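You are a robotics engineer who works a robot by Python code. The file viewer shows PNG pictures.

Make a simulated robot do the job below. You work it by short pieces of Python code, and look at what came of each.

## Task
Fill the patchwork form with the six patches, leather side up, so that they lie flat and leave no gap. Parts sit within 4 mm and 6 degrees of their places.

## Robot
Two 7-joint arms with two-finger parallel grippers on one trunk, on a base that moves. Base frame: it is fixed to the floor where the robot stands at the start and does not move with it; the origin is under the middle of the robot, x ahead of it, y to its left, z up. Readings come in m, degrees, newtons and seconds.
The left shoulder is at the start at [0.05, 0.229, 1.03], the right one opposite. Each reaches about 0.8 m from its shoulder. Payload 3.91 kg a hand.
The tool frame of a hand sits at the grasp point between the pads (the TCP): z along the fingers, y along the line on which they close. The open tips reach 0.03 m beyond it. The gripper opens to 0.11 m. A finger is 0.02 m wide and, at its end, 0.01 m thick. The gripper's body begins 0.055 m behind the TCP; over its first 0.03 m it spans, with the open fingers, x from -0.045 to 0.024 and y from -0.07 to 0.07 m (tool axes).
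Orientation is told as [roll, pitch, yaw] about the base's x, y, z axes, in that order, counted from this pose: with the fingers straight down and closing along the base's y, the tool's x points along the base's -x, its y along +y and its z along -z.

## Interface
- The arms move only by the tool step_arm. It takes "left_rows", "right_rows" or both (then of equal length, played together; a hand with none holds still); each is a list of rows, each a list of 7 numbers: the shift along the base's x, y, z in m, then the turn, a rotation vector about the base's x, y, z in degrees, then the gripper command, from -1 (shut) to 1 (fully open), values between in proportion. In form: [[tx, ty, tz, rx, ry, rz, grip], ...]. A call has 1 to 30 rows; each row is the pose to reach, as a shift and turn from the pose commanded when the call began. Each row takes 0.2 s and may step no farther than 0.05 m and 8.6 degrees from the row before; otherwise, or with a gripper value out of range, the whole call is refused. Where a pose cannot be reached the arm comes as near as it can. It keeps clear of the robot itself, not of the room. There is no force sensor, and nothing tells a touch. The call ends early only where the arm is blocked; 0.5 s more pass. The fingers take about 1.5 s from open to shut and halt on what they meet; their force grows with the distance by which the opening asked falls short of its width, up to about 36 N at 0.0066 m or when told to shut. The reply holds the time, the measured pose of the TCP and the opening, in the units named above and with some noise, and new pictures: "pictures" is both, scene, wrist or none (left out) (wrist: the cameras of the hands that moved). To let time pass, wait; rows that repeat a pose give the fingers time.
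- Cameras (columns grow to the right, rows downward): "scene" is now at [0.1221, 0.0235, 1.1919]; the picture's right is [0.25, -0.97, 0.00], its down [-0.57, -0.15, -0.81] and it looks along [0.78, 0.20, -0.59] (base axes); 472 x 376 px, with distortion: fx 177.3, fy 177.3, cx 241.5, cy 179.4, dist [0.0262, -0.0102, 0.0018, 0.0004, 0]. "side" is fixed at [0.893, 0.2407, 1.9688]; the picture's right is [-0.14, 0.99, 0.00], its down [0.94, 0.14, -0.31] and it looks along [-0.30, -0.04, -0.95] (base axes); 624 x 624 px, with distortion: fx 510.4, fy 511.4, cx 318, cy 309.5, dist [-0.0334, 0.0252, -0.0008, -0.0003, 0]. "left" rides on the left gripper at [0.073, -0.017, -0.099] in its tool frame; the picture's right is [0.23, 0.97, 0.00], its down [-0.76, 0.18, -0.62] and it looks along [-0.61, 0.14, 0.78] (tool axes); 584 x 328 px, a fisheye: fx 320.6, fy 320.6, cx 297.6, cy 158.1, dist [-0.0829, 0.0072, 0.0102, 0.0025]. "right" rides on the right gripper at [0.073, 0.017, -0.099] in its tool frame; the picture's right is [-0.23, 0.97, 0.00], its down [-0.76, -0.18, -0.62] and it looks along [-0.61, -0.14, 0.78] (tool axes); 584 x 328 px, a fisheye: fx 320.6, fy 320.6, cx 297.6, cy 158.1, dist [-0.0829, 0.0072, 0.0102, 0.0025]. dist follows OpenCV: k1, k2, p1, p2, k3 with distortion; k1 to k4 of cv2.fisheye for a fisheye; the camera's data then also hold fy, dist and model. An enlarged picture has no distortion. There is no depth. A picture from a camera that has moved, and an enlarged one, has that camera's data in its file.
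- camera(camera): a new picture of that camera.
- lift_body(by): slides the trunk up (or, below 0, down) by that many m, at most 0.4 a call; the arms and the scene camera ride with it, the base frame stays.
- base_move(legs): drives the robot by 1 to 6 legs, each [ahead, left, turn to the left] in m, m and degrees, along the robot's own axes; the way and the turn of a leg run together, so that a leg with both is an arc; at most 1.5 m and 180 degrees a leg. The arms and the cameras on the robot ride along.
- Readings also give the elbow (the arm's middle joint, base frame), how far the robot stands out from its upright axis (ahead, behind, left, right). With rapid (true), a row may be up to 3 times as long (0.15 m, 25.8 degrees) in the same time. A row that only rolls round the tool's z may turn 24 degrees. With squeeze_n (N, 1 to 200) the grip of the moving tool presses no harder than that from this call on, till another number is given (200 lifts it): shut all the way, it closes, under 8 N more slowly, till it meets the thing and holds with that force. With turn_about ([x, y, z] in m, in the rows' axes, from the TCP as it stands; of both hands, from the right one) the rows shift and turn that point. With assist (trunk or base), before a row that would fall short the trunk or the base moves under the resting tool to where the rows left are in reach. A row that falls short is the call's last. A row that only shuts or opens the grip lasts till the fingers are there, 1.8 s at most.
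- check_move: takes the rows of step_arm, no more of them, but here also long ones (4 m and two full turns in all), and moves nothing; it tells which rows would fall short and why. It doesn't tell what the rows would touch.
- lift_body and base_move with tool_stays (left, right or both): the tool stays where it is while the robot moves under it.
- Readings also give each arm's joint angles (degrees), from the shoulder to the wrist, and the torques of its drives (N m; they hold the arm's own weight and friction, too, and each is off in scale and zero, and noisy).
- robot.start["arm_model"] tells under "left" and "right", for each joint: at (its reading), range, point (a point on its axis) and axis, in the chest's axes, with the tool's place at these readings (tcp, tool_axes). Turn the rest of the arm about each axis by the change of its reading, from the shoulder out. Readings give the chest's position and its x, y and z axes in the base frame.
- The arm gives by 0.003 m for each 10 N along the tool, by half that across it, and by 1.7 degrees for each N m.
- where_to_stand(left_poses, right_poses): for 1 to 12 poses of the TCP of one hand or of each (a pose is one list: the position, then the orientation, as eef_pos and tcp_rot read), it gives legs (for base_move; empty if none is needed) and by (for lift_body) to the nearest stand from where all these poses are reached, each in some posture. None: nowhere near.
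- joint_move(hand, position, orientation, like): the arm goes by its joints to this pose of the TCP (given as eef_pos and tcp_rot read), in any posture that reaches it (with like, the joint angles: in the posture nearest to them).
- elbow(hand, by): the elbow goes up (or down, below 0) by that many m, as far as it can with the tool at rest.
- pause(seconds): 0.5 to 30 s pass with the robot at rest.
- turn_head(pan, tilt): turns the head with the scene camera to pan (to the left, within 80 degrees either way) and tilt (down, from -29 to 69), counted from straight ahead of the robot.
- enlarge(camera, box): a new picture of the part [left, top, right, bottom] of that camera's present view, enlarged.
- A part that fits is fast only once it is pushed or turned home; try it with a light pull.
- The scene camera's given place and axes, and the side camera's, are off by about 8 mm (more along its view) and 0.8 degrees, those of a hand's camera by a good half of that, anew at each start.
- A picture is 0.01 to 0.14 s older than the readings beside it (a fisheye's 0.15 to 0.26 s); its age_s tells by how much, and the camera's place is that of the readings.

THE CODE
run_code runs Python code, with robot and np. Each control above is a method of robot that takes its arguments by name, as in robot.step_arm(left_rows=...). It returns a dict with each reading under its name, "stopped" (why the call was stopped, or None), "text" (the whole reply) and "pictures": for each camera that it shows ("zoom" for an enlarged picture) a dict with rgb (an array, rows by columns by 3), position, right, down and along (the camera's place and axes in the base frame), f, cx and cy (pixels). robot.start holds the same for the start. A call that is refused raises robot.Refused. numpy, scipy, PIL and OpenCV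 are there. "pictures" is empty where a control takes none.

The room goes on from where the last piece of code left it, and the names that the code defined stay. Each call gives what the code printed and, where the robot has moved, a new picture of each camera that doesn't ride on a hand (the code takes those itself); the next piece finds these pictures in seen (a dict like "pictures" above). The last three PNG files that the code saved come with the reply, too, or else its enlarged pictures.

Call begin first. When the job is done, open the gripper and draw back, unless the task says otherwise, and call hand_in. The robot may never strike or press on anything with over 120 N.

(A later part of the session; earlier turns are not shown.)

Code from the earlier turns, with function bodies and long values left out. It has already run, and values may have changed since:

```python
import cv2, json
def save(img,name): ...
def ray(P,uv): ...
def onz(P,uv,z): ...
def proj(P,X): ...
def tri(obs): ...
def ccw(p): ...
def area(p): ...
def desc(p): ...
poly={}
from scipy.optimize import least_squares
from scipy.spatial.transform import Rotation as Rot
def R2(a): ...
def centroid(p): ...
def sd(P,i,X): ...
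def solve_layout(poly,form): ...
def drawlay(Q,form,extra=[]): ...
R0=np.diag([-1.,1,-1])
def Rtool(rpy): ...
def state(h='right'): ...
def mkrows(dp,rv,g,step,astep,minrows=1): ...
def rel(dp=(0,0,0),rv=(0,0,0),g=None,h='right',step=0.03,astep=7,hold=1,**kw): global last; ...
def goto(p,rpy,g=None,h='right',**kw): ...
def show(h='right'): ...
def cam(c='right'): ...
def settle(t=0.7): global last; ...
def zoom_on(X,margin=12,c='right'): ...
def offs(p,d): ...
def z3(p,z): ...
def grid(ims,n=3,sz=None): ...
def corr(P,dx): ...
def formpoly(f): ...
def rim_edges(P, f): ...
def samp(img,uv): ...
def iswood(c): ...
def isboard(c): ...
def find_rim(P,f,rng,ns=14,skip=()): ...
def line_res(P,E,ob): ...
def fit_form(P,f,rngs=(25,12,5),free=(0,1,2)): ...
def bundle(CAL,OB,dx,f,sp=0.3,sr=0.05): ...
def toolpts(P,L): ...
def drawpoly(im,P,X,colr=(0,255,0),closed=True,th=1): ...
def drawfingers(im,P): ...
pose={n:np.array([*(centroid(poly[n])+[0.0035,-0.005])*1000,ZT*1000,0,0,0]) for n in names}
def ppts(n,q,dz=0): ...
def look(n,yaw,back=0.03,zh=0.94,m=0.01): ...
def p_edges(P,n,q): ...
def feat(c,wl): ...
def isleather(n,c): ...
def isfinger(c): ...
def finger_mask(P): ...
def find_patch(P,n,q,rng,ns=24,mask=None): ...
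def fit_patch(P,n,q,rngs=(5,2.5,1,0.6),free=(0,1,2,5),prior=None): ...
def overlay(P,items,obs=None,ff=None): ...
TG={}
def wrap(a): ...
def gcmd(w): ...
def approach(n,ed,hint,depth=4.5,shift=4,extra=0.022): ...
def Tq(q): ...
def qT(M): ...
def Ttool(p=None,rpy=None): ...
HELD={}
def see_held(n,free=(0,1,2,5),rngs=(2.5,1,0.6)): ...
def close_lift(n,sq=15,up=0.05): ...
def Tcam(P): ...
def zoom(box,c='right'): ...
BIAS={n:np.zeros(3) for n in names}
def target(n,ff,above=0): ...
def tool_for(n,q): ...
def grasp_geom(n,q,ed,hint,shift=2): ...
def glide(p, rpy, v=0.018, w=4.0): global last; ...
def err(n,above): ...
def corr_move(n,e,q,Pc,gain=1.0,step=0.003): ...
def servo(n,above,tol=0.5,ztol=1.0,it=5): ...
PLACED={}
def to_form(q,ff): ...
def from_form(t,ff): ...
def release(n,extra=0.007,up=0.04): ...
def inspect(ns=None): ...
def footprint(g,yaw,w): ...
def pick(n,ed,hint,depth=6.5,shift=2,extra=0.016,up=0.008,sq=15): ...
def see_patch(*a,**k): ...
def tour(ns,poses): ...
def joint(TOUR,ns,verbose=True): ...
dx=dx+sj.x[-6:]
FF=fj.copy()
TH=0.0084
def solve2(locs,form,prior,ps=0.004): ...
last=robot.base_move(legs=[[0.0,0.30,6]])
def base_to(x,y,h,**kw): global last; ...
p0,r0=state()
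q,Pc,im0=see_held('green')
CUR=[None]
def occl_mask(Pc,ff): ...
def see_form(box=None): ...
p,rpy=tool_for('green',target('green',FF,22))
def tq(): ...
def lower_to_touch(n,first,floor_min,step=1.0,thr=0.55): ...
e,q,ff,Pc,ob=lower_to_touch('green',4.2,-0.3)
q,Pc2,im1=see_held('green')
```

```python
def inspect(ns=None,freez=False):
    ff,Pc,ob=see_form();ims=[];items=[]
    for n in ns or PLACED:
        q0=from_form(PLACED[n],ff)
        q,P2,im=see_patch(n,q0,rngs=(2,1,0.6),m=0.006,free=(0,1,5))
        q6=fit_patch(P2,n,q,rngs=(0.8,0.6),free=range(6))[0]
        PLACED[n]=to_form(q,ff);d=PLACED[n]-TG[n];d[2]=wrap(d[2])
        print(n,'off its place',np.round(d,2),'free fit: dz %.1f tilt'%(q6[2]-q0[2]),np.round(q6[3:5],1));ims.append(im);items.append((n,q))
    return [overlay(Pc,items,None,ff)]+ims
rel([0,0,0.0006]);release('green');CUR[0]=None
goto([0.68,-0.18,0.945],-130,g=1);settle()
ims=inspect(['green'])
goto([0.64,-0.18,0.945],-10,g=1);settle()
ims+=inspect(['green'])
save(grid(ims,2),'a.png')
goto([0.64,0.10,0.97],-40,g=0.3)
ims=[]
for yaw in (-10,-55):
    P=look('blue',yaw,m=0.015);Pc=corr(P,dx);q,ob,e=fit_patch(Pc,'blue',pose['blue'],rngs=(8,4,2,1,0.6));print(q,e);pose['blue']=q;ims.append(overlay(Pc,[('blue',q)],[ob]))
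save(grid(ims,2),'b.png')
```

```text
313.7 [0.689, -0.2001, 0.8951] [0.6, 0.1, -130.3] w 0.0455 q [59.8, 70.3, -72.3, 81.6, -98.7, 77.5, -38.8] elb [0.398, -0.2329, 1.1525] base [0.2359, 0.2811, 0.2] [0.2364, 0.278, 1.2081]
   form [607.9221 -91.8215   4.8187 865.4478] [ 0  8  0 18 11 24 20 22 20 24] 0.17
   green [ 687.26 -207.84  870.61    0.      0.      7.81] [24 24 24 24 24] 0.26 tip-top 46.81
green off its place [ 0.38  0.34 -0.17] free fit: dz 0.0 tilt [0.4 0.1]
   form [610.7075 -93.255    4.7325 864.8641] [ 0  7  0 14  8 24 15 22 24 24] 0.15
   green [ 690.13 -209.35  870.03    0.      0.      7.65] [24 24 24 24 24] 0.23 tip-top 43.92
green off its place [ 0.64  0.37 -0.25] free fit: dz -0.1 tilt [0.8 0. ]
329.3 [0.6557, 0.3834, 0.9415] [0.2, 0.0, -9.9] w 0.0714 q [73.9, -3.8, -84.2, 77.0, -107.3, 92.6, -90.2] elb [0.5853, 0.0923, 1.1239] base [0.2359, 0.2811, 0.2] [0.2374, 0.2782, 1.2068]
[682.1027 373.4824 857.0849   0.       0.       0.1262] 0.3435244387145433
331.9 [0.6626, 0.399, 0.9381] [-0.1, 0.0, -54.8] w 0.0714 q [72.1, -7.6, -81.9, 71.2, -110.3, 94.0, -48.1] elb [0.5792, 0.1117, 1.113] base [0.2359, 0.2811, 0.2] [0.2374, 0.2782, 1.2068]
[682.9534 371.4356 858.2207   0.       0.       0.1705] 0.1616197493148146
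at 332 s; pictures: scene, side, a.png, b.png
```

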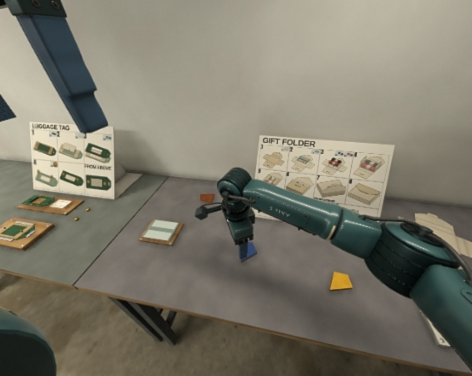

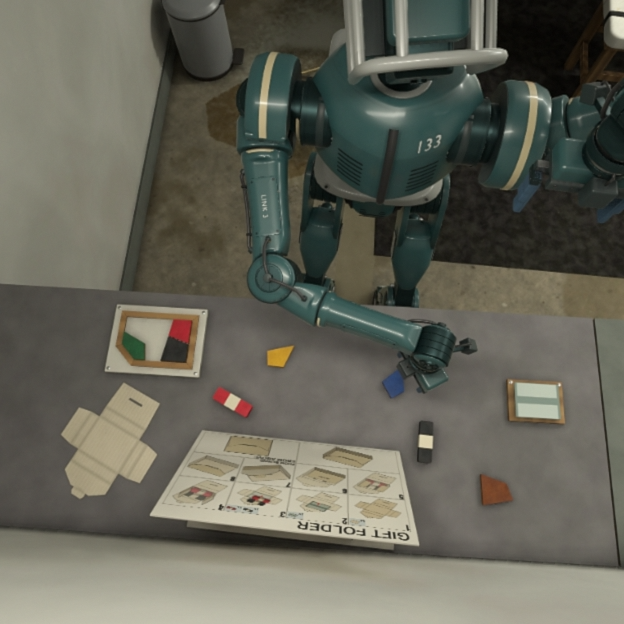

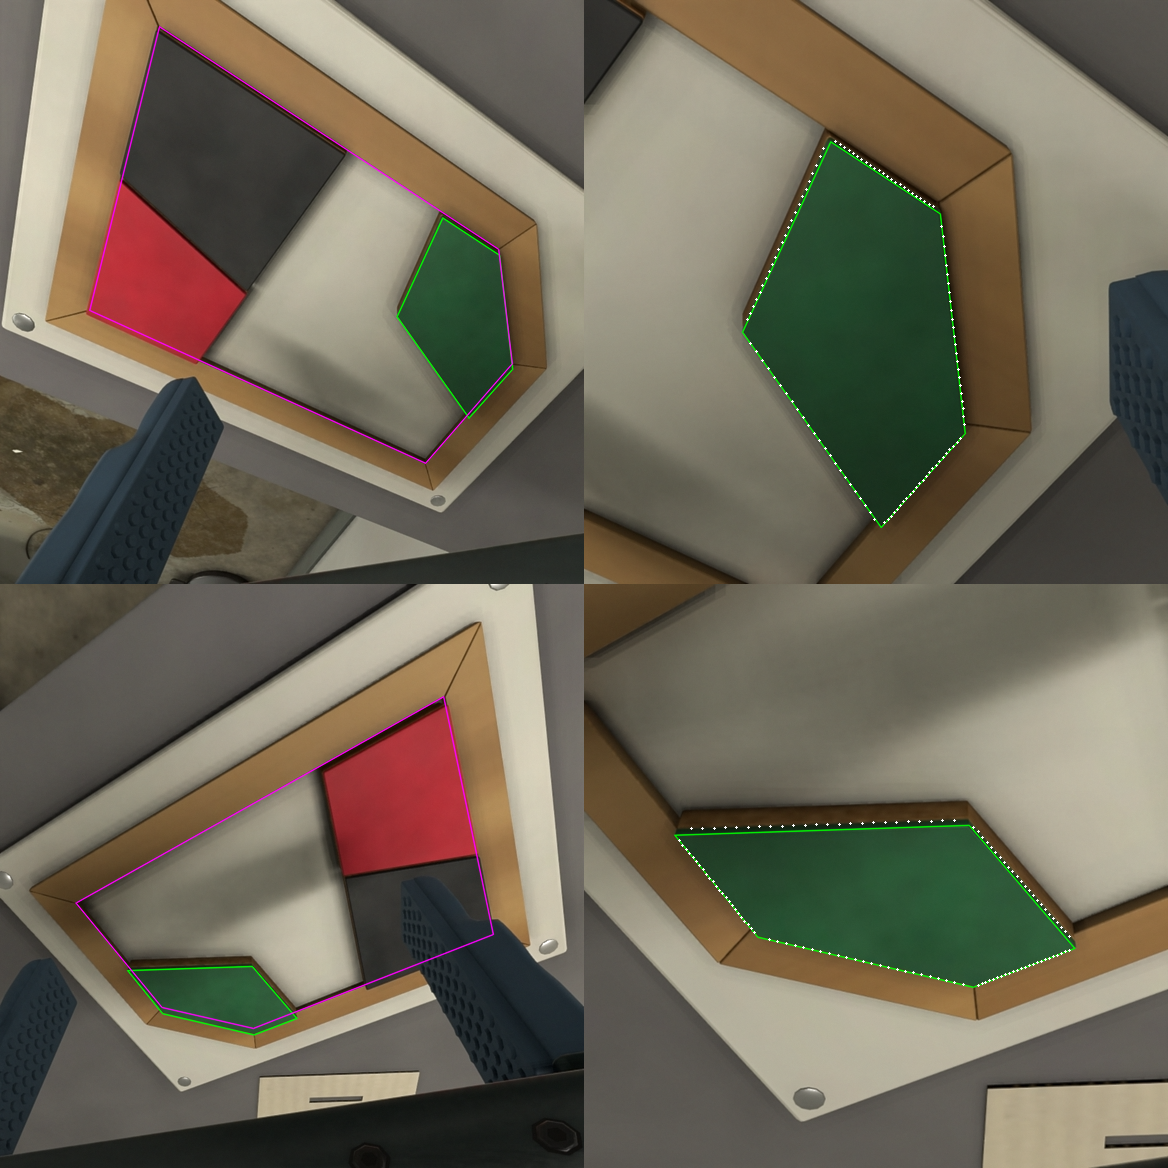

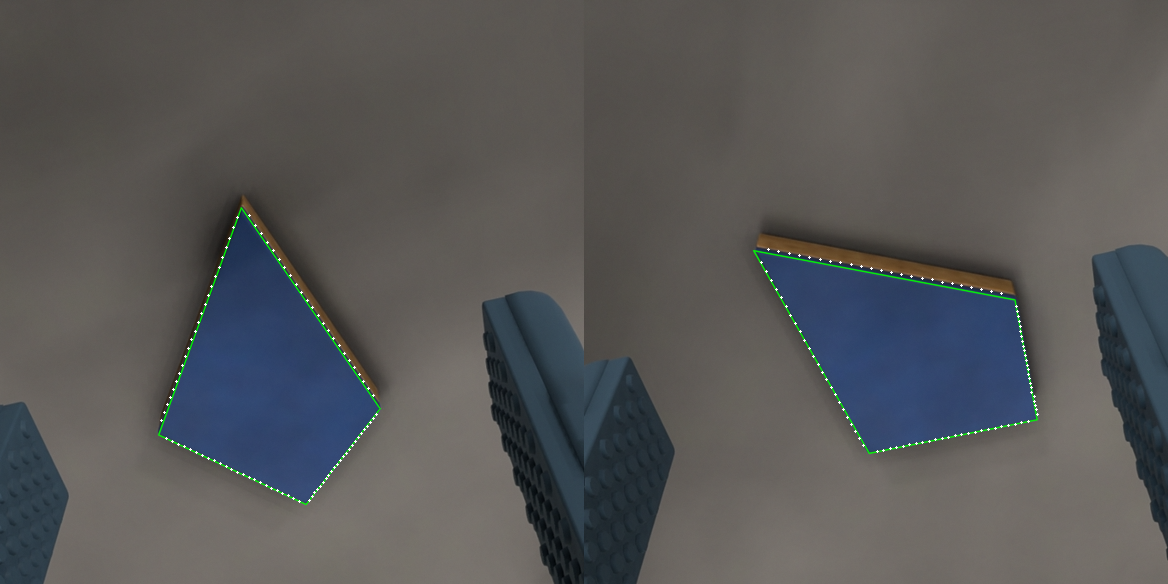

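```python
PLACED['green']=TG['green']+[0.5,0.35,-0.2]
pose['blue'][:3]=[682.5,372.3,857.3]
ims=pick('blue',2,-45,depth=4.3,shift=3)
save(grid(ims,3),'a.png')
```

```text
grasp [0.6834 0.3758] -44.71662446152175 0.045888710015640675
   blue [682.9  372.57 858.78   0.     0.     0.27] [24 24 24 24] 0.28 tip-top 9.62
336.3 [0.686, 0.3757, 0.8842] [0.0, -0.2, -44.7] w 0.0622 q [67.8, -5.2, -84.6, 66.5, -113.3, 87.8, -64.0] elb [0.5698, 0.0984, 1.095] base [0.2359, 0.2811, 0.2] [0.2359, 0.2792, 1.2083]
   blue [682.14 371.72 857.21   0.     0.     0.18] [24 24 24 24] 0.32 tip-top -3.67
left to go [-1.9608  0.4357] 0.06986804654896162
   blue [682.98 371.62 859.     0.     0.     0.22] [24 24 24 24] 0.3 tip-top -4.59
340.5 [0.6829, 0.3777, 0.8825] [0.2, 0.2, -44.7] w 0.045 q [67.5, -4.9, -84.6, 67.3, -113.3, 87.6, -63.5] elb [0.5725, 0.096, 1.0914] base [0.2359, 0.2811, 0.2] [0.2359, 0.2792, 1.2083]
   blue [682.69 372.52 858.07   0.42   0.14   0.39] [15 24 10 24] 0.19 tip-top -4.72
   in hand [-2.5603 -3.0438 25.2566] yaw 45.03543661046723 w 0.045
341.7 [0.6821, 0.3754, 0.8906] [0.2, 0.2, -44.7] w 0.045 q [68.2, -4.6, -84.3, 68.1, -112.8, 88.3, -63.2] elb [0.5738, 0.0936, 1.0937] base [0.2359, 0.2811, 0.2] [0.2359, 0.2792, 1.2083]
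   blue [682.63 371.67 864.66   0.42   0.08   0.33] [16 24 10 24] 0.2 tip-top -4.65
   in hand [-2.5242 -3.1431 25.3397] yaw 44.99974473430555 w 0.045
   with tilt [682.6229 371.9084 865.1482   0.1721   1.2628  -0.2205]
at 342 s; pictures: scene, side, a.png
```

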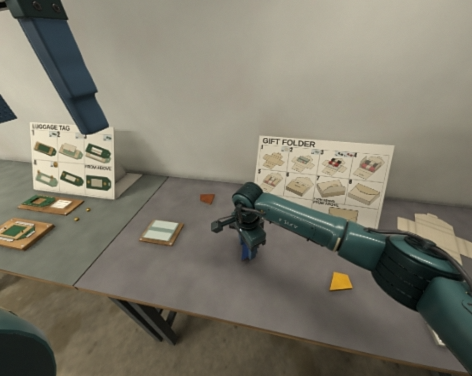

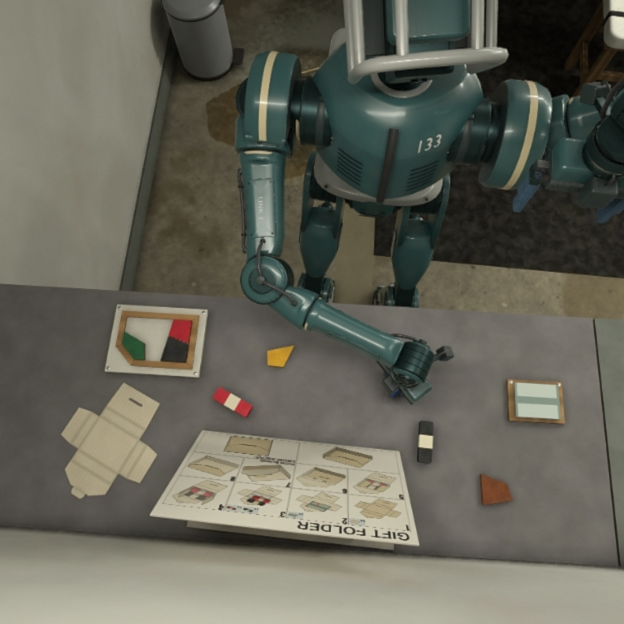

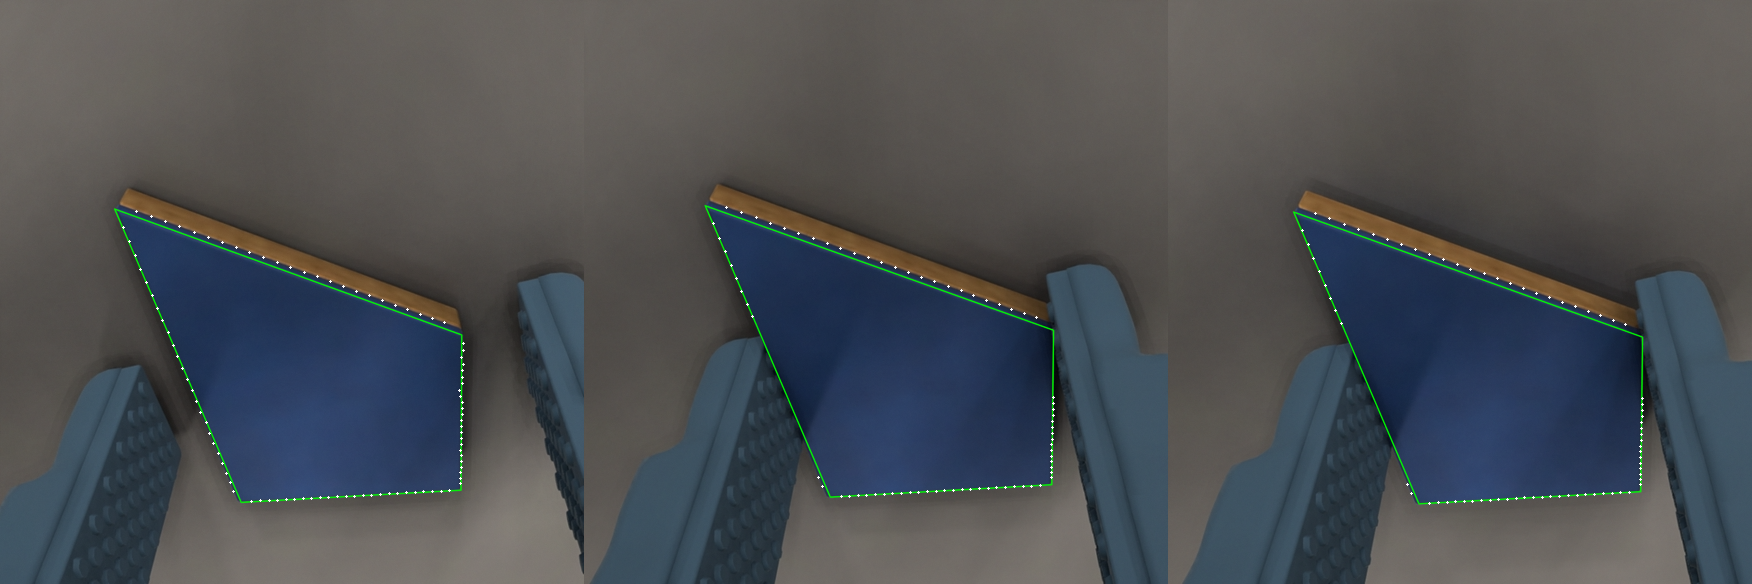

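```python
def level_rpy(n,yawt):
    return [0,0,yawt]
CUR[0]='blue';BIAS['blue']=np.array([0.4,0.5,0])
p,rpy=tool_for('blue',target('blue',FF,22));print(p,rpy)
glide([0.68,0.33,0.90],-50)
glide([0.68,0.24,0.905],rpy[2],w=5)
glide([0.67,0.20,0.918],rpy[2])
glide([0.65,0.0,0.918],rpy[2]);glide([p[0],p[1],0.918],rpy[2]);settle();show()
q,Pc,im1=see_held('blue');print(fit_patch(Pc,'blue',q,rngs=(1,0.6),free=range(6))[0])
e,q,ff,Pc,ob=servo('blue',11.5,tol=0.45)
q,Pc2,im1=see_held('blue')
save(grid([im1,overlay(Pc,[('blue',target('blue',ff))],[ob],ff)],2),'a.png')
```

```text
[ 0.648  -0.2183  0.9163] [  -0.1568   -0.2304 -165.9678]
361.7 [0.6476, -0.2162, 0.919] [-0.1, 0.1, -166.1] w 0.045 q [44.8, 78.1, -54.6, 90.2, -98.5, 80.8, -3.7] elb [0.353, -0.2513, 1.1549] base [0.2359, 0.2811, 0.2] [0.2362, 0.2771, 1.2068]
   blue [ 645.06 -215.42  894.45    0.02   -0.33 -121.23] [17 24 10 24] 0.16 tip-top -4.82
   in hand [-2.3926 -3.1387 25.1773] yaw 44.92867379632065 w 0.045
[ 644.9683 -215.4461  894.3033    0.4656   -0.0593 -121.2719]
   form [609.5823 -92.6726   4.7023 865.2256] [ 0  7  0  3  0 24 24 24  8  8] 0.18
   err [ -0.57  -0.25 -12.56   0.16] bottom over floor 24.1 tilt [ 0.02 -0.33] tq [7.18, 7.37, 5.29, -0.37] w 0.045
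   form [610.1952 -90.7305   4.7531 863.498 ] [ 0  7  0  3  0 24 24 24  8  8] 0.32
   err [-0.03 -0.58  0.22  0.16] bottom over floor 11.3 tilt [ 0.15 -0.42] tq [7.34, 7.58, 5.21, -0.37] w 0.045
   form [609.0613 -92.4073   4.797  865.8704] [ 0  7  0  3  0 24 24 24  8  8] 0.34
   err [-0.37  0.39 -0.15  0.16] bottom over floor 11.6 tilt [ 0.03 -0.24] tq [7.27, 7.18, 5.23, -0.36] w 0.045
   blue [ 644.78 -215.8   883.39    0.17   -0.36 -121.6 ] [16 24 10 24] 0.78 tip-top -5.53
   in hand [-2.1789 -3.0124 24.4679] yaw 44.46282963605569 w 0.045
at 365 s; pictures: scene, side, a.png
```

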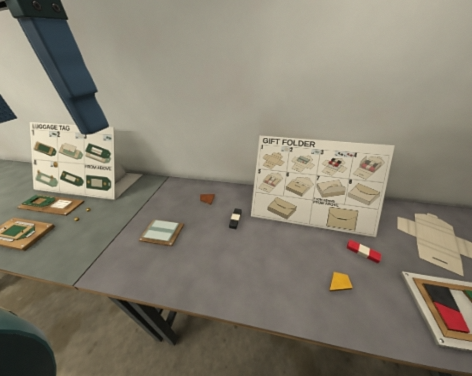

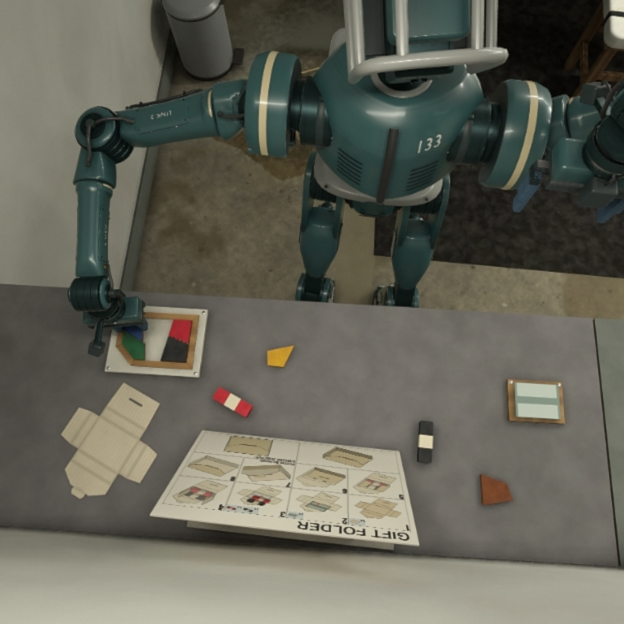

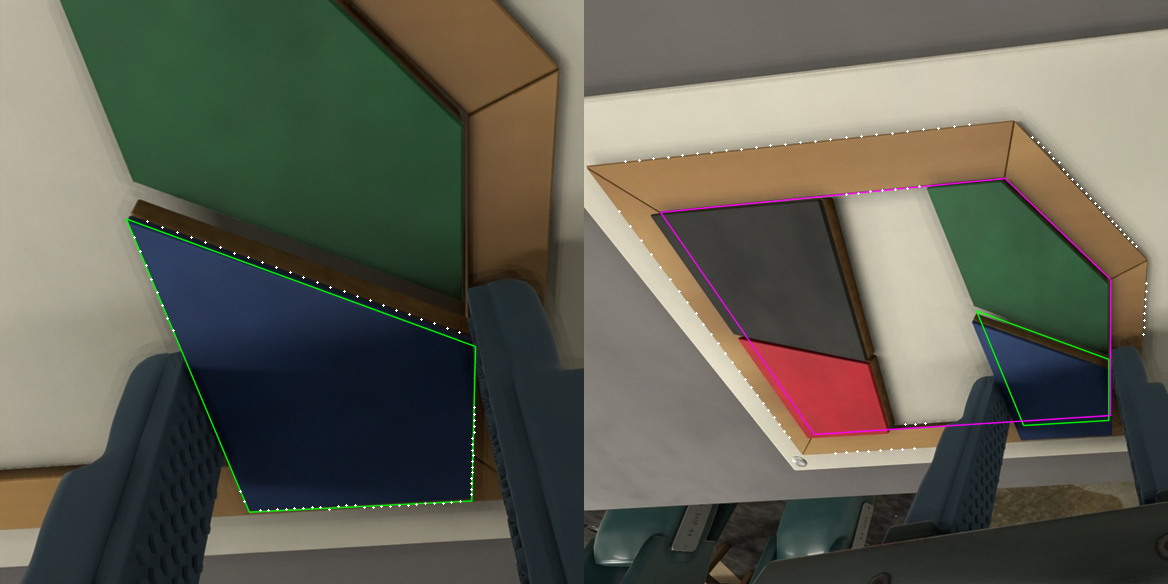

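```python
def set_held(n,x,y,z,yaw):
    M=np.eye(4);M[:3,:3]=R0.T@Rot.from_euler('z',yaw,degrees=True).as_matrix();M[:3,3]=np.array([x,y,z])/1000;HELD[n]=M
set_held('blue',-2.45,-3.13,25.25,44.97)
rel([0,0,-0.005],step=0.0015);settle()
e,q,ff,Pc,ob=servo('blue',6.0,tol=0.45,ztol=0.6,it=6)
H=HELD['blue'].copy();q,Pc2,im1=see_held('blue');HELD['blue']=H
save(grid([Pc2['rgb'],overlay(Pc,[('blue',target('blue',ff))],[ob],ff)],2),'a.png')
```

```text
form [609.6936 -92.8592   4.7763 864.6636] [ 0  7  0  3  0 24 24 24 11  7] 0.22
   err [-0.14  0.4  -1.09  0.12] bottom over floor 7.1 tilt [ 0.08 -0.1 ] tq [7.42, 7.8, 5.18, -0.36] w 0.045
   form [608.2777 -92.4307   4.7903 863.8975] [ 0  7  0  3  0 24 24 24 15  7] 0.37
   err [ 0.2  -0.49  0.53  0.13] bottom over floor 5.5 tilt [ 0.05 -0.09] tq [6.96, 7.51, 4.85, -0.52] w 0.045
   form [610.3287 -92.0123   4.7886 864.4724] [ 0  7  0  3  0 24 24 24 15  7] 0.32
   err [-0.    0.66  0.41  0.15] bottom over floor 5.6 tilt [ 0.07 -0.02] tq [7.23, 7.13, 5.16, -0.32] w 0.045
   form [608.1377 -91.6026   4.835  865.1883] [ 0  7  0  3  0 24 24 24 15  7] 0.26
   err [ 0.23 -0.48  0.48 -0.36] bottom over floor 5.5 tilt [ 0.09 -0.05] tq [7.23, 7.59, 5.17, -0.46] w 0.045
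   form [608.0872 -91.8779   4.7628 865.5352] [ 0  7  0  3  0 24 24 24  8  7] 0.23
   err [ 0.01  0.66 -0.73 -0.39] bottom over floor 6.7 tilt [ 0.12 -0.02] tq [7.16, 7.36, 5.15, -0.33] w 0.045
   form [609.0936 -93.4234   4.7636 864.9516] [ 0  7  0  3  0 24 24 24 16  7] 0.25
   err [-0.71 -0.65  0.14  0.13] bottom over floor 5.9 tilt [0.06 0.02] tq [7.33, 7.84, 5.16, -0.29] w 0.045
   form [609.7213 -91.0903   4.8113 864.9917] [ 0  7  0  3  0 24 24 24 11  7] 0.31
   err [ 0.85 -0.03  0.15  0.15] bottom over floor 5.9 tilt [ 0.09 -0.1 ] tq [7.4, 7.18, 5.21, -0.37] w 0.045
   blue [ 643.97 -214.09  875.89    0.12   -0.07 -120.83] [15 24 11 24] 0.13 tip-top -4.63
   in hand [-2.5251 -3.0394 25.3651] yaw 45.25869670834774 w 0.045
at 374 s; pictures: scene, side, a.png
```

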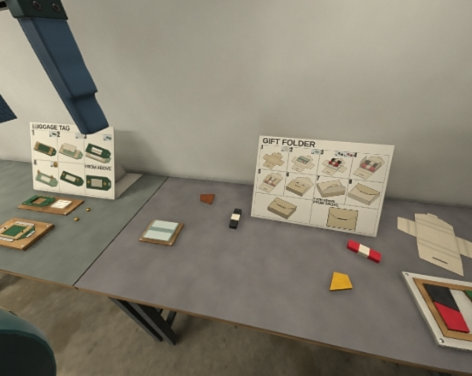

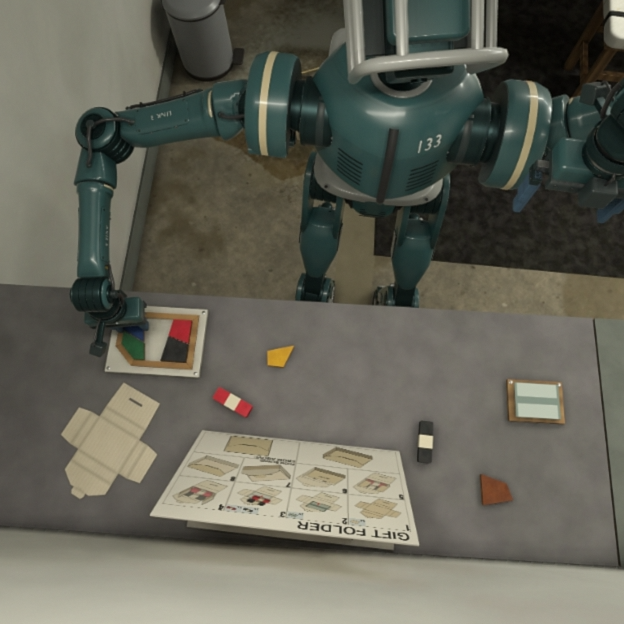

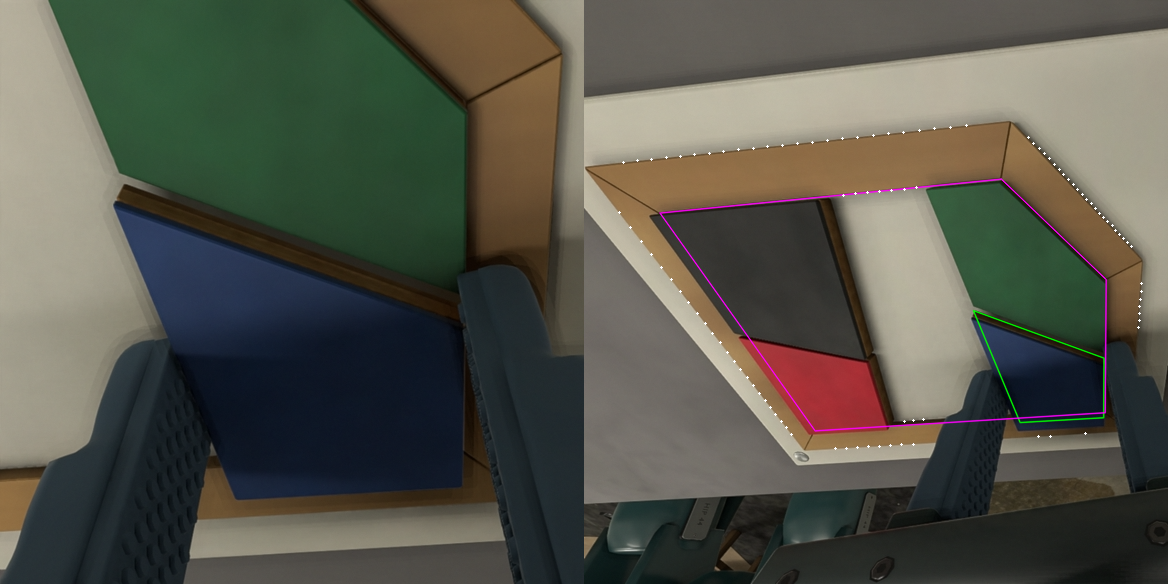

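```python
def creep(n,above,ok,it=12,gain=0.35):
    for i in range(it):
        e,q,ff,Pc,ob=err(n,above)
        if ok(e): return True,e,q,ff,Pc,ob
        corr_move(n,e,q,Pc,gain)
    return False,e,q,ff,Pc,ob
good,e,q,ff,Pc,ob=creep('blue',5.9,lambda e:-0.75<e[0]<0.25 and -0.9<e[1]<0.3 and -0.6<e[2]<0.5 and abs(e[3])<0.5)
print(good)
if good:
    release('blue',extra=0.006);CUR[0]=None
    goto([0.68,-0.19,0.945],-166,g=1);settle()
    ims=inspect(['blue','green'])
    goto([0.63,-0.19,0.945],-10,g=1);settle()
    ims+=inspect(['blue','green'])
    save(grid(ims,3),'a.png')
```

```text
form [609.7289 -91.1002   4.7993 865.045 ] [ 0  7  0  3  0 24 24 24 11  8] 0.38
   err [ 0.83 -0.05  0.1   0.14] bottom over floor 5.8 tilt [ 0.09 -0.1 ] tq [7.4, 7.18, 5.21, -0.37] w 0.045
   form [610.0351 -91.6529   4.9053 864.5062] [ 0  7  0  3  0 24 24 24 13  7] 0.26
   err [0.5  0.88 0.   0.13] bottom over floor 5.9 tilt [ 0.07 -0.13] tq [7.18, 7.43, 5.2, -0.37] w 0.045
   form [608.0906 -91.2385   4.7973 866.2029] [ 0  7  0  3  0 24 24 24 15  7] 0.28
   err [-0.52  0.6  -0.1   0.12] bottom over floor 6.0 tilt [ 0.02 -0.06] tq [7.12, 7.67, 5.15, -0.35] w 0.045
   form [609.3421 -93.1466   4.8143 865.6964] [ 0  7  0  3  0 24 24 24 15  7] 0.3
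   err [0.12 0.27 0.12 0.15] bottom over floor 5.8 tilt [ 0.12 -0.08] tq [7.29, 7.25, 5.19, -0.27] w 0.045
True
380.4 [0.6482, -0.2188, 0.9012] [-0.1, 0.1, -166.1] w 0.0512 q [43.1, 77.3, -55.3, 89.1, -99.3, 78.5, -3.9] elb [0.3526, -0.2469, 1.1568] base [0.2359, 0.2811, 0.2] [0.2362, 0.2771, 1.2068]
   form [608.1064 -93.1338   4.993  865.1335] [ 0  7  0 12  0 23 24 19 21 21] 0.65
   blue [ 644.61 -215.07  870.3     0.      0.   -119.53] [24 24 24 24] 0.41 tip-top 44.05
blue off its place [1.45 1.29 1.26] free fit: dz 1.2 tilt [ 0.9 -1.1]
   green [ 687.59 -209.7   870.3     0.      0.      8.39] [24 24 24 24 24] 0.37 tip-top 44.05
green off its place [ 0.11 -0.43  0.24] free fit: dz 0.1 tilt [-1.3 -0.9]
   form [609.9195 -92.4125   4.8253 864.759 ] [ 0  7  0 12  0 24 14 24 24 24] 0.16
   blue [ 646.16 -214.37  869.92    0.      0.   -119.71] [24 24 24 24] 0.25 tip-top 46.55
blue off its place [1.55 1.36 1.25] free fit: dz -0.6 tilt [-1.3 -0.1]
   green [ 689.41 -209.13  869.92    0.      0.      8.16] [24 24 24 24 24] 0.27 tip-top 46.55
green off its place [ 0.46 -0.37  0.18] free fit: dz -0.8 tilt [ 0.7 -0.4]
at 391 s; pictures: scene, side, a.png
```

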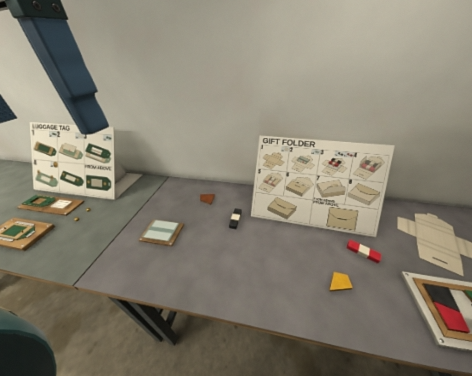

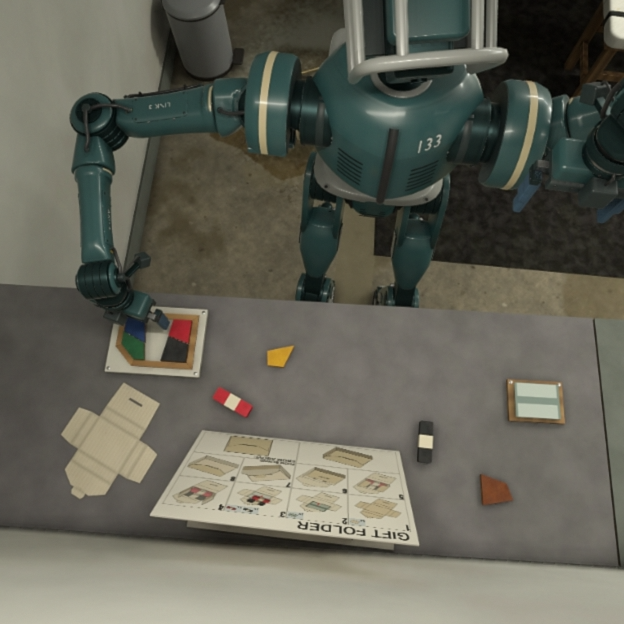

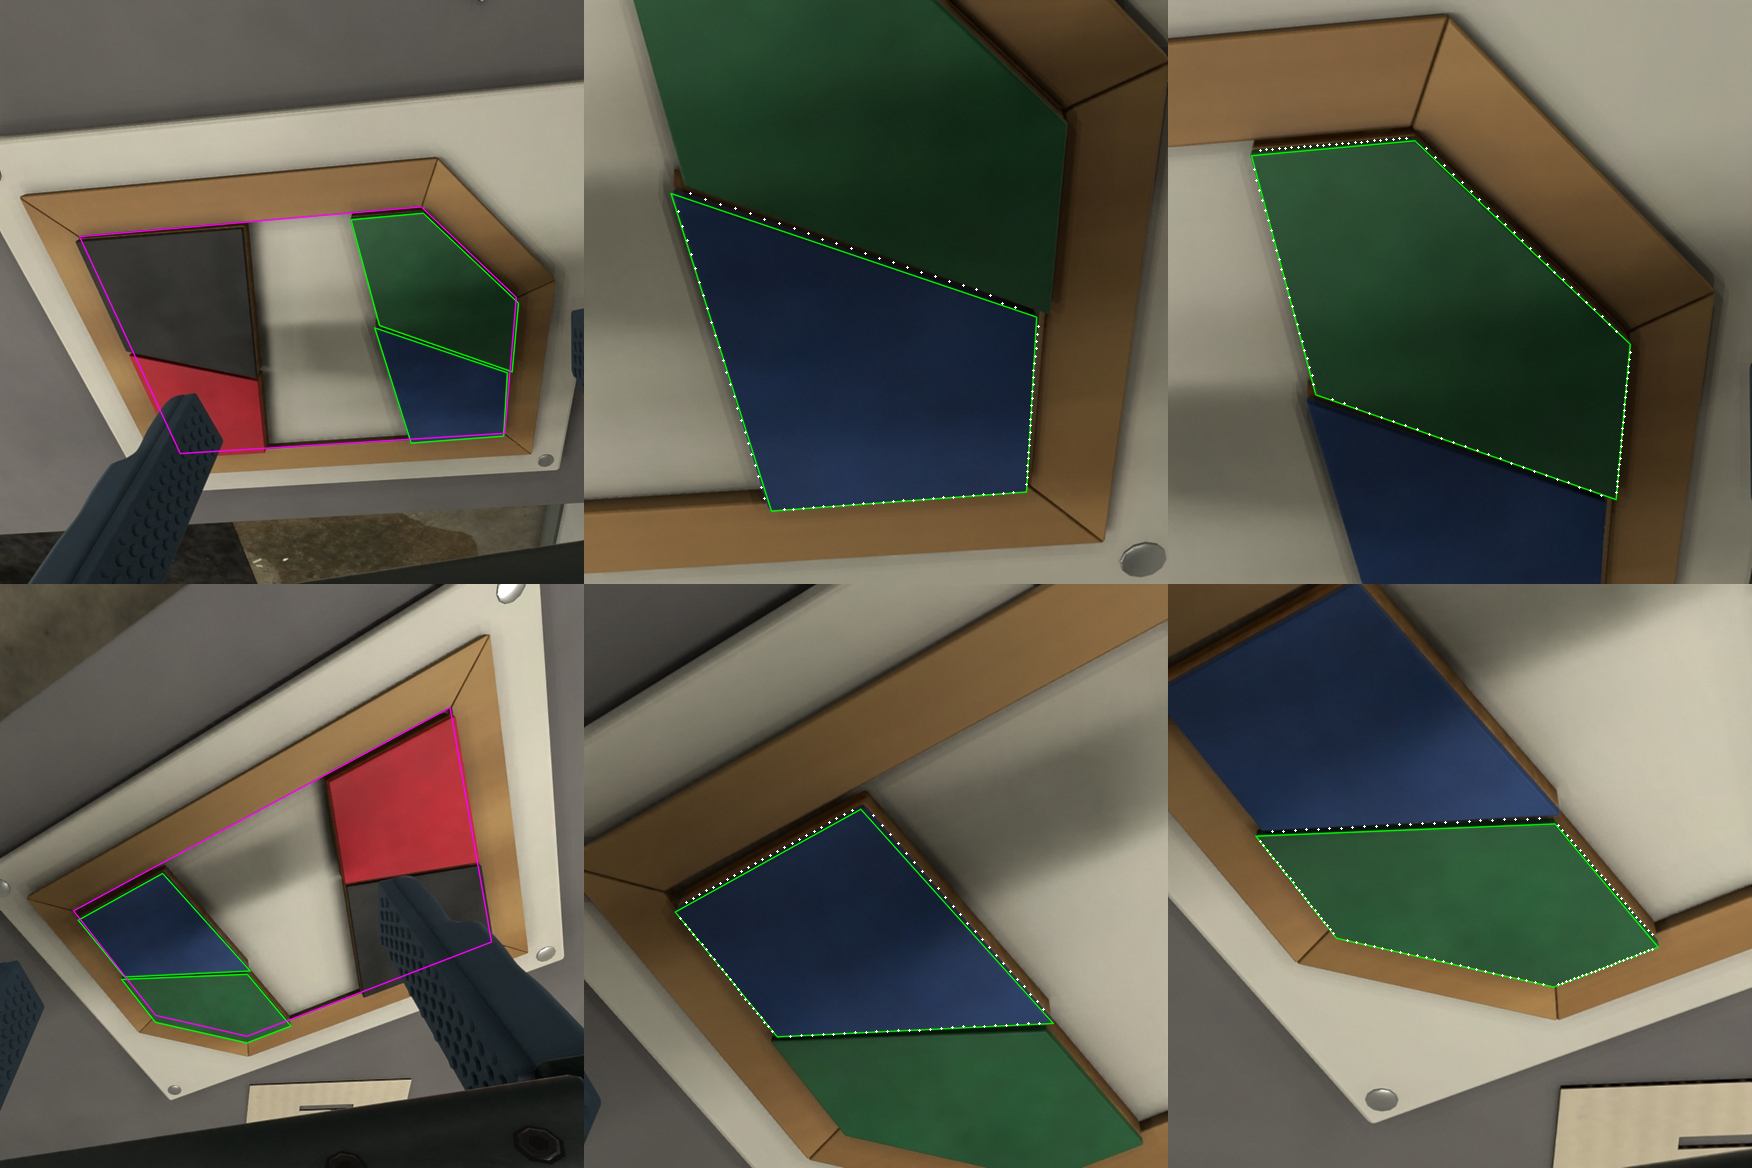

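```python
def tipinfo():
    ff,Pc,ob=see_form();t=Pc['tcp']*1000
    r=np.r_[R2(-ff[2])@(t[:2]-ff[:2]),t[2]-30.55-(ff[7]-ff[8])]
    print('   tip in form',np.round(r,2),'tq',last['right_joint torques'][:4]);return r,ff
def form_xy(t): return (R2(FF[2])@np.array(t[:2])+FF[:2])/1000
def touch_top(xy,yaw,press=0.55,zmin=7.0):
    goto([*form_xy(xy),0.925],yaw,g=-1);settle(1.0)
    goto([*form_xy(xy),0.9035],yaw,step=0.005);settle()
    r,ff=tipinfo();t0=tq()
    d=R2(ff[2])@(np.array(xy)-r[:2])/1000
    rel([*d,-(r[2]-9.2)/1000],step=0.002)
    for i in range(8):
        t=tq();r,ff=tipinfo();dd=(t0[0]-t[0]+1.4*(t0[2]-t[2]))/2;print('   drop %.2f'%dd)
        if dd>press or r[2]<zmin: break
        rel([0,0,-0.0008])
    return r
def slide(d):
    rel([*(R2(FF[2])@np.array(d)/1000),0],step=0.0007);settle();return tipinfo()[0]
r=touch_top(PLACED['blue'][:2]+[0,0],-10)
r=slide([-2.8,-2.6])
rel([0,0,0.006],step=0.002);rel([0,0,0.035]);goto([0.63,-0.19,0.945],-10,g=1);settle(1.2)
ims=inspect(['blue','green'])
save(grid(ims,3),'a.png')
```

```text
form [608.5291 -92.4905   4.9051 865.0772] [ 0  8  0 12  0  5 24 24 24  8] 0.25
   tip in form [  27.03 -126.66   10.27] tq [6.69, 7.5, 5.03, -0.19]
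   form [608.7566 -93.1984   4.8443 864.4638] [ 0  7  0 12  0  0 24 24 24 13] 0.25
   tip in form [  25.69 -124.68    9.5 ] tq [7.14, 7.35, 5.11, -0.47]
   drop -0.06
   form [608.8571 -92.8118   4.9507 864.8516] [ 0  7  0 12  0  0 24 24 24 13] 0.23
   tip in form [  25.66 -124.58    8.89] tq [6.64, 6.99, 4.7, -0.35]
   drop 0.48
   form [609.4975 -92.2974   4.7817 865.1925] [ 0  8  0 12  0  0 24 24 24 13] 0.22
   tip in form [  25.55 -123.7     8.76] tq [6.18, 6.83, 4.37, -0.46]
   drop 0.98
   form [609.0464 -92.9993   4.909  864.5679] [ 0  7  0 12  0  0 24 24 24 12] 0.25
   tip in form [  23.33 -124.74    8.84] tq [5.63, 7.6, 3.92, -0.83]
   form [609.4266 -92.6209   4.9204 864.0905] [ 0  7  0 11  0 24 14 23 21 24] 0.17
   blue [ 643.72 -214.96  869.25    0.      0.   -120.5 ] [24 24 24 24] 0.31 tip-top 46.25
blue off its place [-0.63  1.11  0.36] free fit: dz -0.6 tilt [-1.3 -0.1]
   green [ 689.18 -209.2   869.25    0.      0.      8.21] [24 24 24 24 24] 0.24 tip-top 46.25
green off its place [ 0.53 -0.37  0.13] free fit: dz -0.2 tilt [ 0.8 -0.1]
at 410 s; pictures: scene, side, a.png
```

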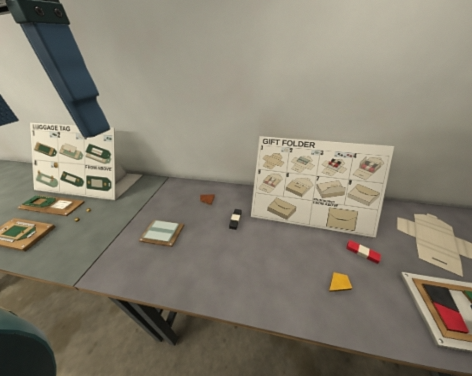

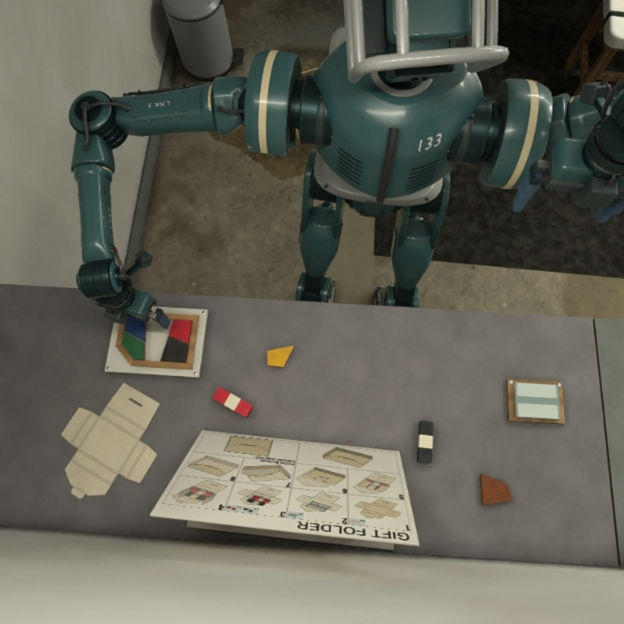

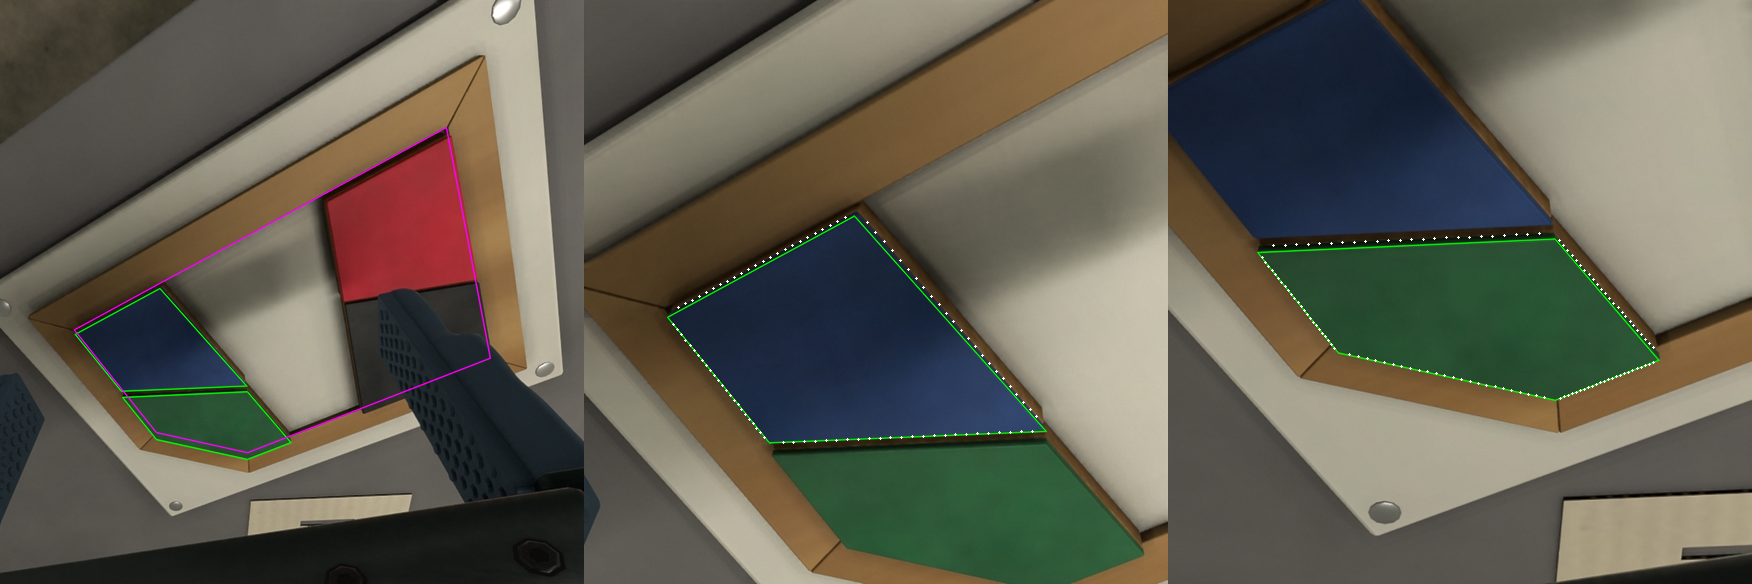

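```python
def drag(n,d,yaw=-10,maxcmd=5.0,at=None):
    r0=touch_top(PLACED[n][:2] if at is None else at,yaw,press=0.45)
    d=np.array(d,float);u=d/np.linalg.norm(d);tot=np.linalg.norm(d)+0.5;r=slide(u*tot)
    while (r[:2]-r0[:2])@u<np.linalg.norm(d)-0.2 and tot<maxcmd:
        r=slide(u*1.0);tot+=1
    print('   moved',r[:2]-r0[:2],'commanded',tot)
    rel([0,0,0.006],step=0.002);rel([0,0,0.02])
drag('blue',[0.2,-2.2])
drag('red',[0,1.0],maxcmd=3.4)
drag('black',[0,1.1],maxcmd=3.5)
goto([0.63,-0.16,0.95],-10,g=1);settle(1.2)
ims=inspect()
save(ims[0],'a.png')
```

```text
form [609.6853 -93.2274   4.8514 863.9475] [ 0  8  0 12  0  5 24 24 24  9] 0.23
   tip in form [  25.98 -125.68   12.26] tq [7.13, 7.22, 5.12, -0.61]
   form [608.4849 -93.449    4.8275 865.0181] [ 0  8  0 12  0  0 24 24 24 12] 0.26
   tip in form [  23.83 -124.74   10.14] tq [7.08, 7.15, 5.06, -0.44]
   drop 0.04
   form [610.5952 -92.124    4.8665 864.2141] [ 0  8  0 12  0  0 24 24 24 13] 0.26
   tip in form [  23.86 -124.81    9.02] tq [7.13, 7.46, 5.15, -0.49]
   drop 0.09
   form [608.6991 -92.3607   4.8719 865.492 ] [ 0  7  0 11  0  0 24 24 24  3] 0.26
   tip in form [  23.83 -123.77    8.86] tq [6.06, 6.82, 4.17, -0.21]
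   drop 1.15
   form [608.5488 -92.3277   4.9432 864.2137] [ 0  8  0 12  0  1 24 24 24 12] 0.28
   tip in form [  24.11 -126.28    8.85] tq [5.77, 6.95, 4.05, -1.15]
   moved [ 0.277  -2.5152] commanded 2.709072203437452
   form [608.1535 -93.337    4.843  864.0553] [ 0  0  0  8  0  4  5 24 24 24] 0.16
   tip in form [ 27.15 -20.01  10.93] tq [7.23, 6.07, 4.94, 0.25]
   form [608.0143 -92.6331   4.8343 865.0305] [ 0  0  0  7  0  0  6 24 24 24] 0.19
   tip in form [ 24.65 -21.88   9.49] tq [7.23, 5.88, 5.01, 0.23]
   drop 0.05
   form [610.0546 -93.6041   4.753  864.1219] [ 0  0  0  7  0  0  6 24 24 24] 0.12
   tip in form [ 24.62 -21.8    8.73] tq [6.91, 5.89, 4.65, 0.19]
   drop 0.48
   form [609.524  -93.1822   4.9046 863.8897] [ 0  0  0  8  0  0  6 24 24 24] 0.14
   tip in form [ 24.24 -20.52   8.68] tq [6.78, 5.69, 4.44, -0.06]
   moved [-0.379   1.2743] commanded 1.5
   form [608.3387 -93.9      4.7369 864.4041] [ 0  1  0 11  0 24  6 24 24 24] 0.19
   tip in form [ 72.93 -26.86  10.48] tq [9.14, 5.0, 5.1, 0.36]
   form [608.3216 -92.9098   4.8201 863.612 ] [ 0  0  0 11  0 24  6 24 24 24] 0.17
   tip in form [ 73.34 -28.83   9.52] tq [8.92, 5.03, 5.09, 0.33]
   drop -0.06
   form [608.4207 -92.5282   4.7492 864.3932] [ 0  0  0 10  0 24  6 24 24 24] 0.11
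   tip in form [ 73.25 -28.85   8.95] tq [8.6, 4.86, 4.87, 0.35]
   drop 0.21
   form [608.4287 -92.5234   4.748  864.395 ] [ 0  0  0 10  0 24  6 24 24 24] 0.1
   tip in form [ 73.25 -28.86   8.95] tq [8.69, 4.92, 4.91, 0.3]
   drop 0.19
   form [608.3873 -92.5815   4.7412 864.4479] [ 0  0  0 10  0 24  6 24 24 24] 0.1
   tip in form [ 73.23 -28.83   8.93] tq [7.94, 4.62, 4.39, 0.12]
   drop 0.87
   form [608.3286 -92.9959   4.7533 864.8964] [ 0  0  0 11  0 24  6 24 24 24] 0.14
   tip in form [ 73.35 -28.14   8.88] tq [7.23, 3.55, 3.86, 0.64]
   form [608.3207 -91.0749   4.744  864.6132] [ 0  1  0 11  0 24  6 24 24 24] 0.12
   tip in form [ 73.17 -27.39   8.94] tq [7.03, 2.78, 3.74, 1.41]
   moved [-0.0626  1.4376] commanded 2.6
   form [610.1775 -93.3266   4.8001 862.5908] [ 0  7  0 10  0 24 21 13 24  9] 0.17
   red [ 637.43 -112.26  867.75    0.      0.     50.68] [22 24 24 21] 0.17 tip-top 50.35
red off its place [ 1.11  0.88 -0.01] free fit: dz 0.0 tilt [-0.8  0.2]
   black [ 686.03 -114.9   867.75    0.      0.     59.53] [ 0 21 23 20] 0.25 tip-top 50.35
black off its place [ 0.5   0.7  -0.19] free fit: dz 1.5 tilt [-0.2  0.6]
   green [ 689.43 -210.14  867.75    0.      0.      7.84] [24 24 24 24 24] 0.37 tip-top 50.35
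green off its place [ 0.27 -0.41 -0.13] free fit: dz 0.5 tilt [ 1.1 -1.3]
   blue [ 644.67 -217.31  867.75    0.      0.   -120.56] [20 24 24 24] 0.31 tip-top 50.35
blue off its place [-0.31 -0.49  0.42] free fit: dz -0.9 tilt [-1.2 -0.5]
at 461 s; pictures: scene, side, a.png
```

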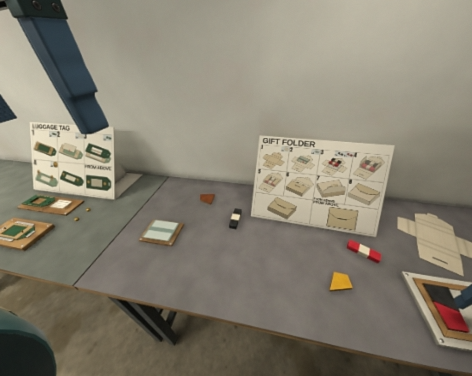

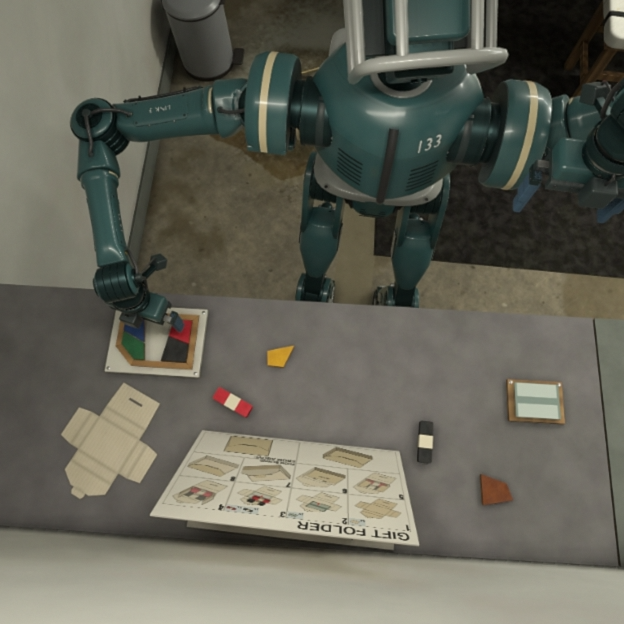

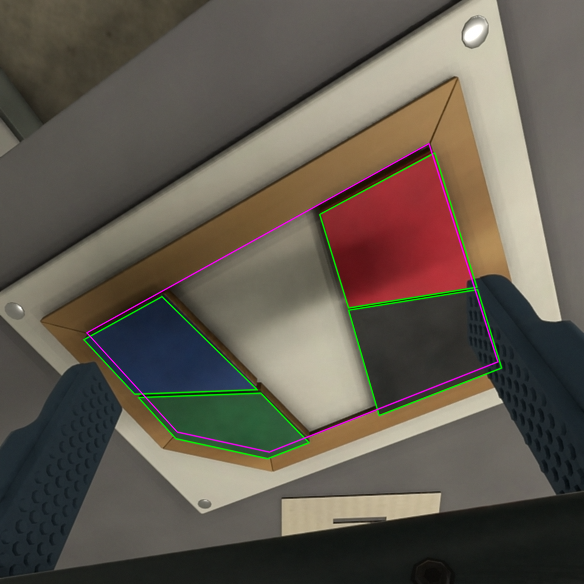

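```python
goto([0.62,0.10,1.02],-10,g=0.5)
base_to(0.25,0.65,14)
print(robot.check_move(right_rows=[[*map(float,np.array([0.89,0.61,0.88])-state()[0]),0,0,float(7-state()[1][2]),0.5]])['text'])
pose['brown'][:2]=centroid(poly['brown'])*1000+[-1,-9]
goto([0.78,0.58,1.0],7)
ims=[]
for yaw in (-40,7):
    P=look('brown',yaw,m=0.015);Pc=corr(P,dx);q,ob,e=fit_patch(Pc,'brown',pose['brown'],rngs=(8,4,2,1,0.6));print(q,e);pose['brown']=q;ims.append(overlay(Pc,[('brown',q)],[ob]))
save(grid(ims,2),'a.png')
```

```text
base [0.2506, 0.6297, 0.2] stopped in leg 1: the robot was blocked (the scanner: something stands in the base's way); the commanded pose is now the measured one
471.6 [0.6301, 0.4497, 1.0204] [0.3, -0.1, -10.5] w 0.0828 q [72.9, 48.3, -68.8, 121.5, -95.6, 102.6, -99.2] elb [0.5126, 0.1857, 1.1468] base [0.2506, 0.6297, 0.2] [0.25, 0.6275, 1.2039]
right hand would fall short: row 1 (row 1: the arm is stretched; short by 0.03 m and 2.0 degrees; no clear posture reaches the last pose from here; it does with the base 0.1 m ahead and 0.0 to the left; it does with the tool turned by [4.0, -30.0, 0.0] degrees about the base axes; with assist the robot looks for a place from which the rows are in reach)
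476.3 [0.852, 0.6194, 0.9398] [0.1, -0.3, -39.9] w 0.0828 q [79.6, -6.4, -79.4, 31.9, -105.6, 87.2, -102.4] elb [0.6044, 0.4517, 1.1493] base [0.2506, 0.6297, 0.2] [0.2503, 0.6271, 1.2017]
[874.7818 599.0062 857.5562   0.       0.       0.1292] 0.20773902704626268
478.8 [0.8462, 0.5959, 0.9409] [0.0, 0.2, 7.0] w 0.0828 q [79.6, 0.4, -81.8, 41.6, -103.0, 87.7, -146.4] elb [0.6062, 0.4188, 1.1506] base [0.2506, 0.6297, 0.2] [0.2504, 0.6272, 1.2017]
[874.2671 598.536  857.6087   0.       0.       0.0693] 0.23095365568528825
at 479 s; pictures: scene, side, a.png
```

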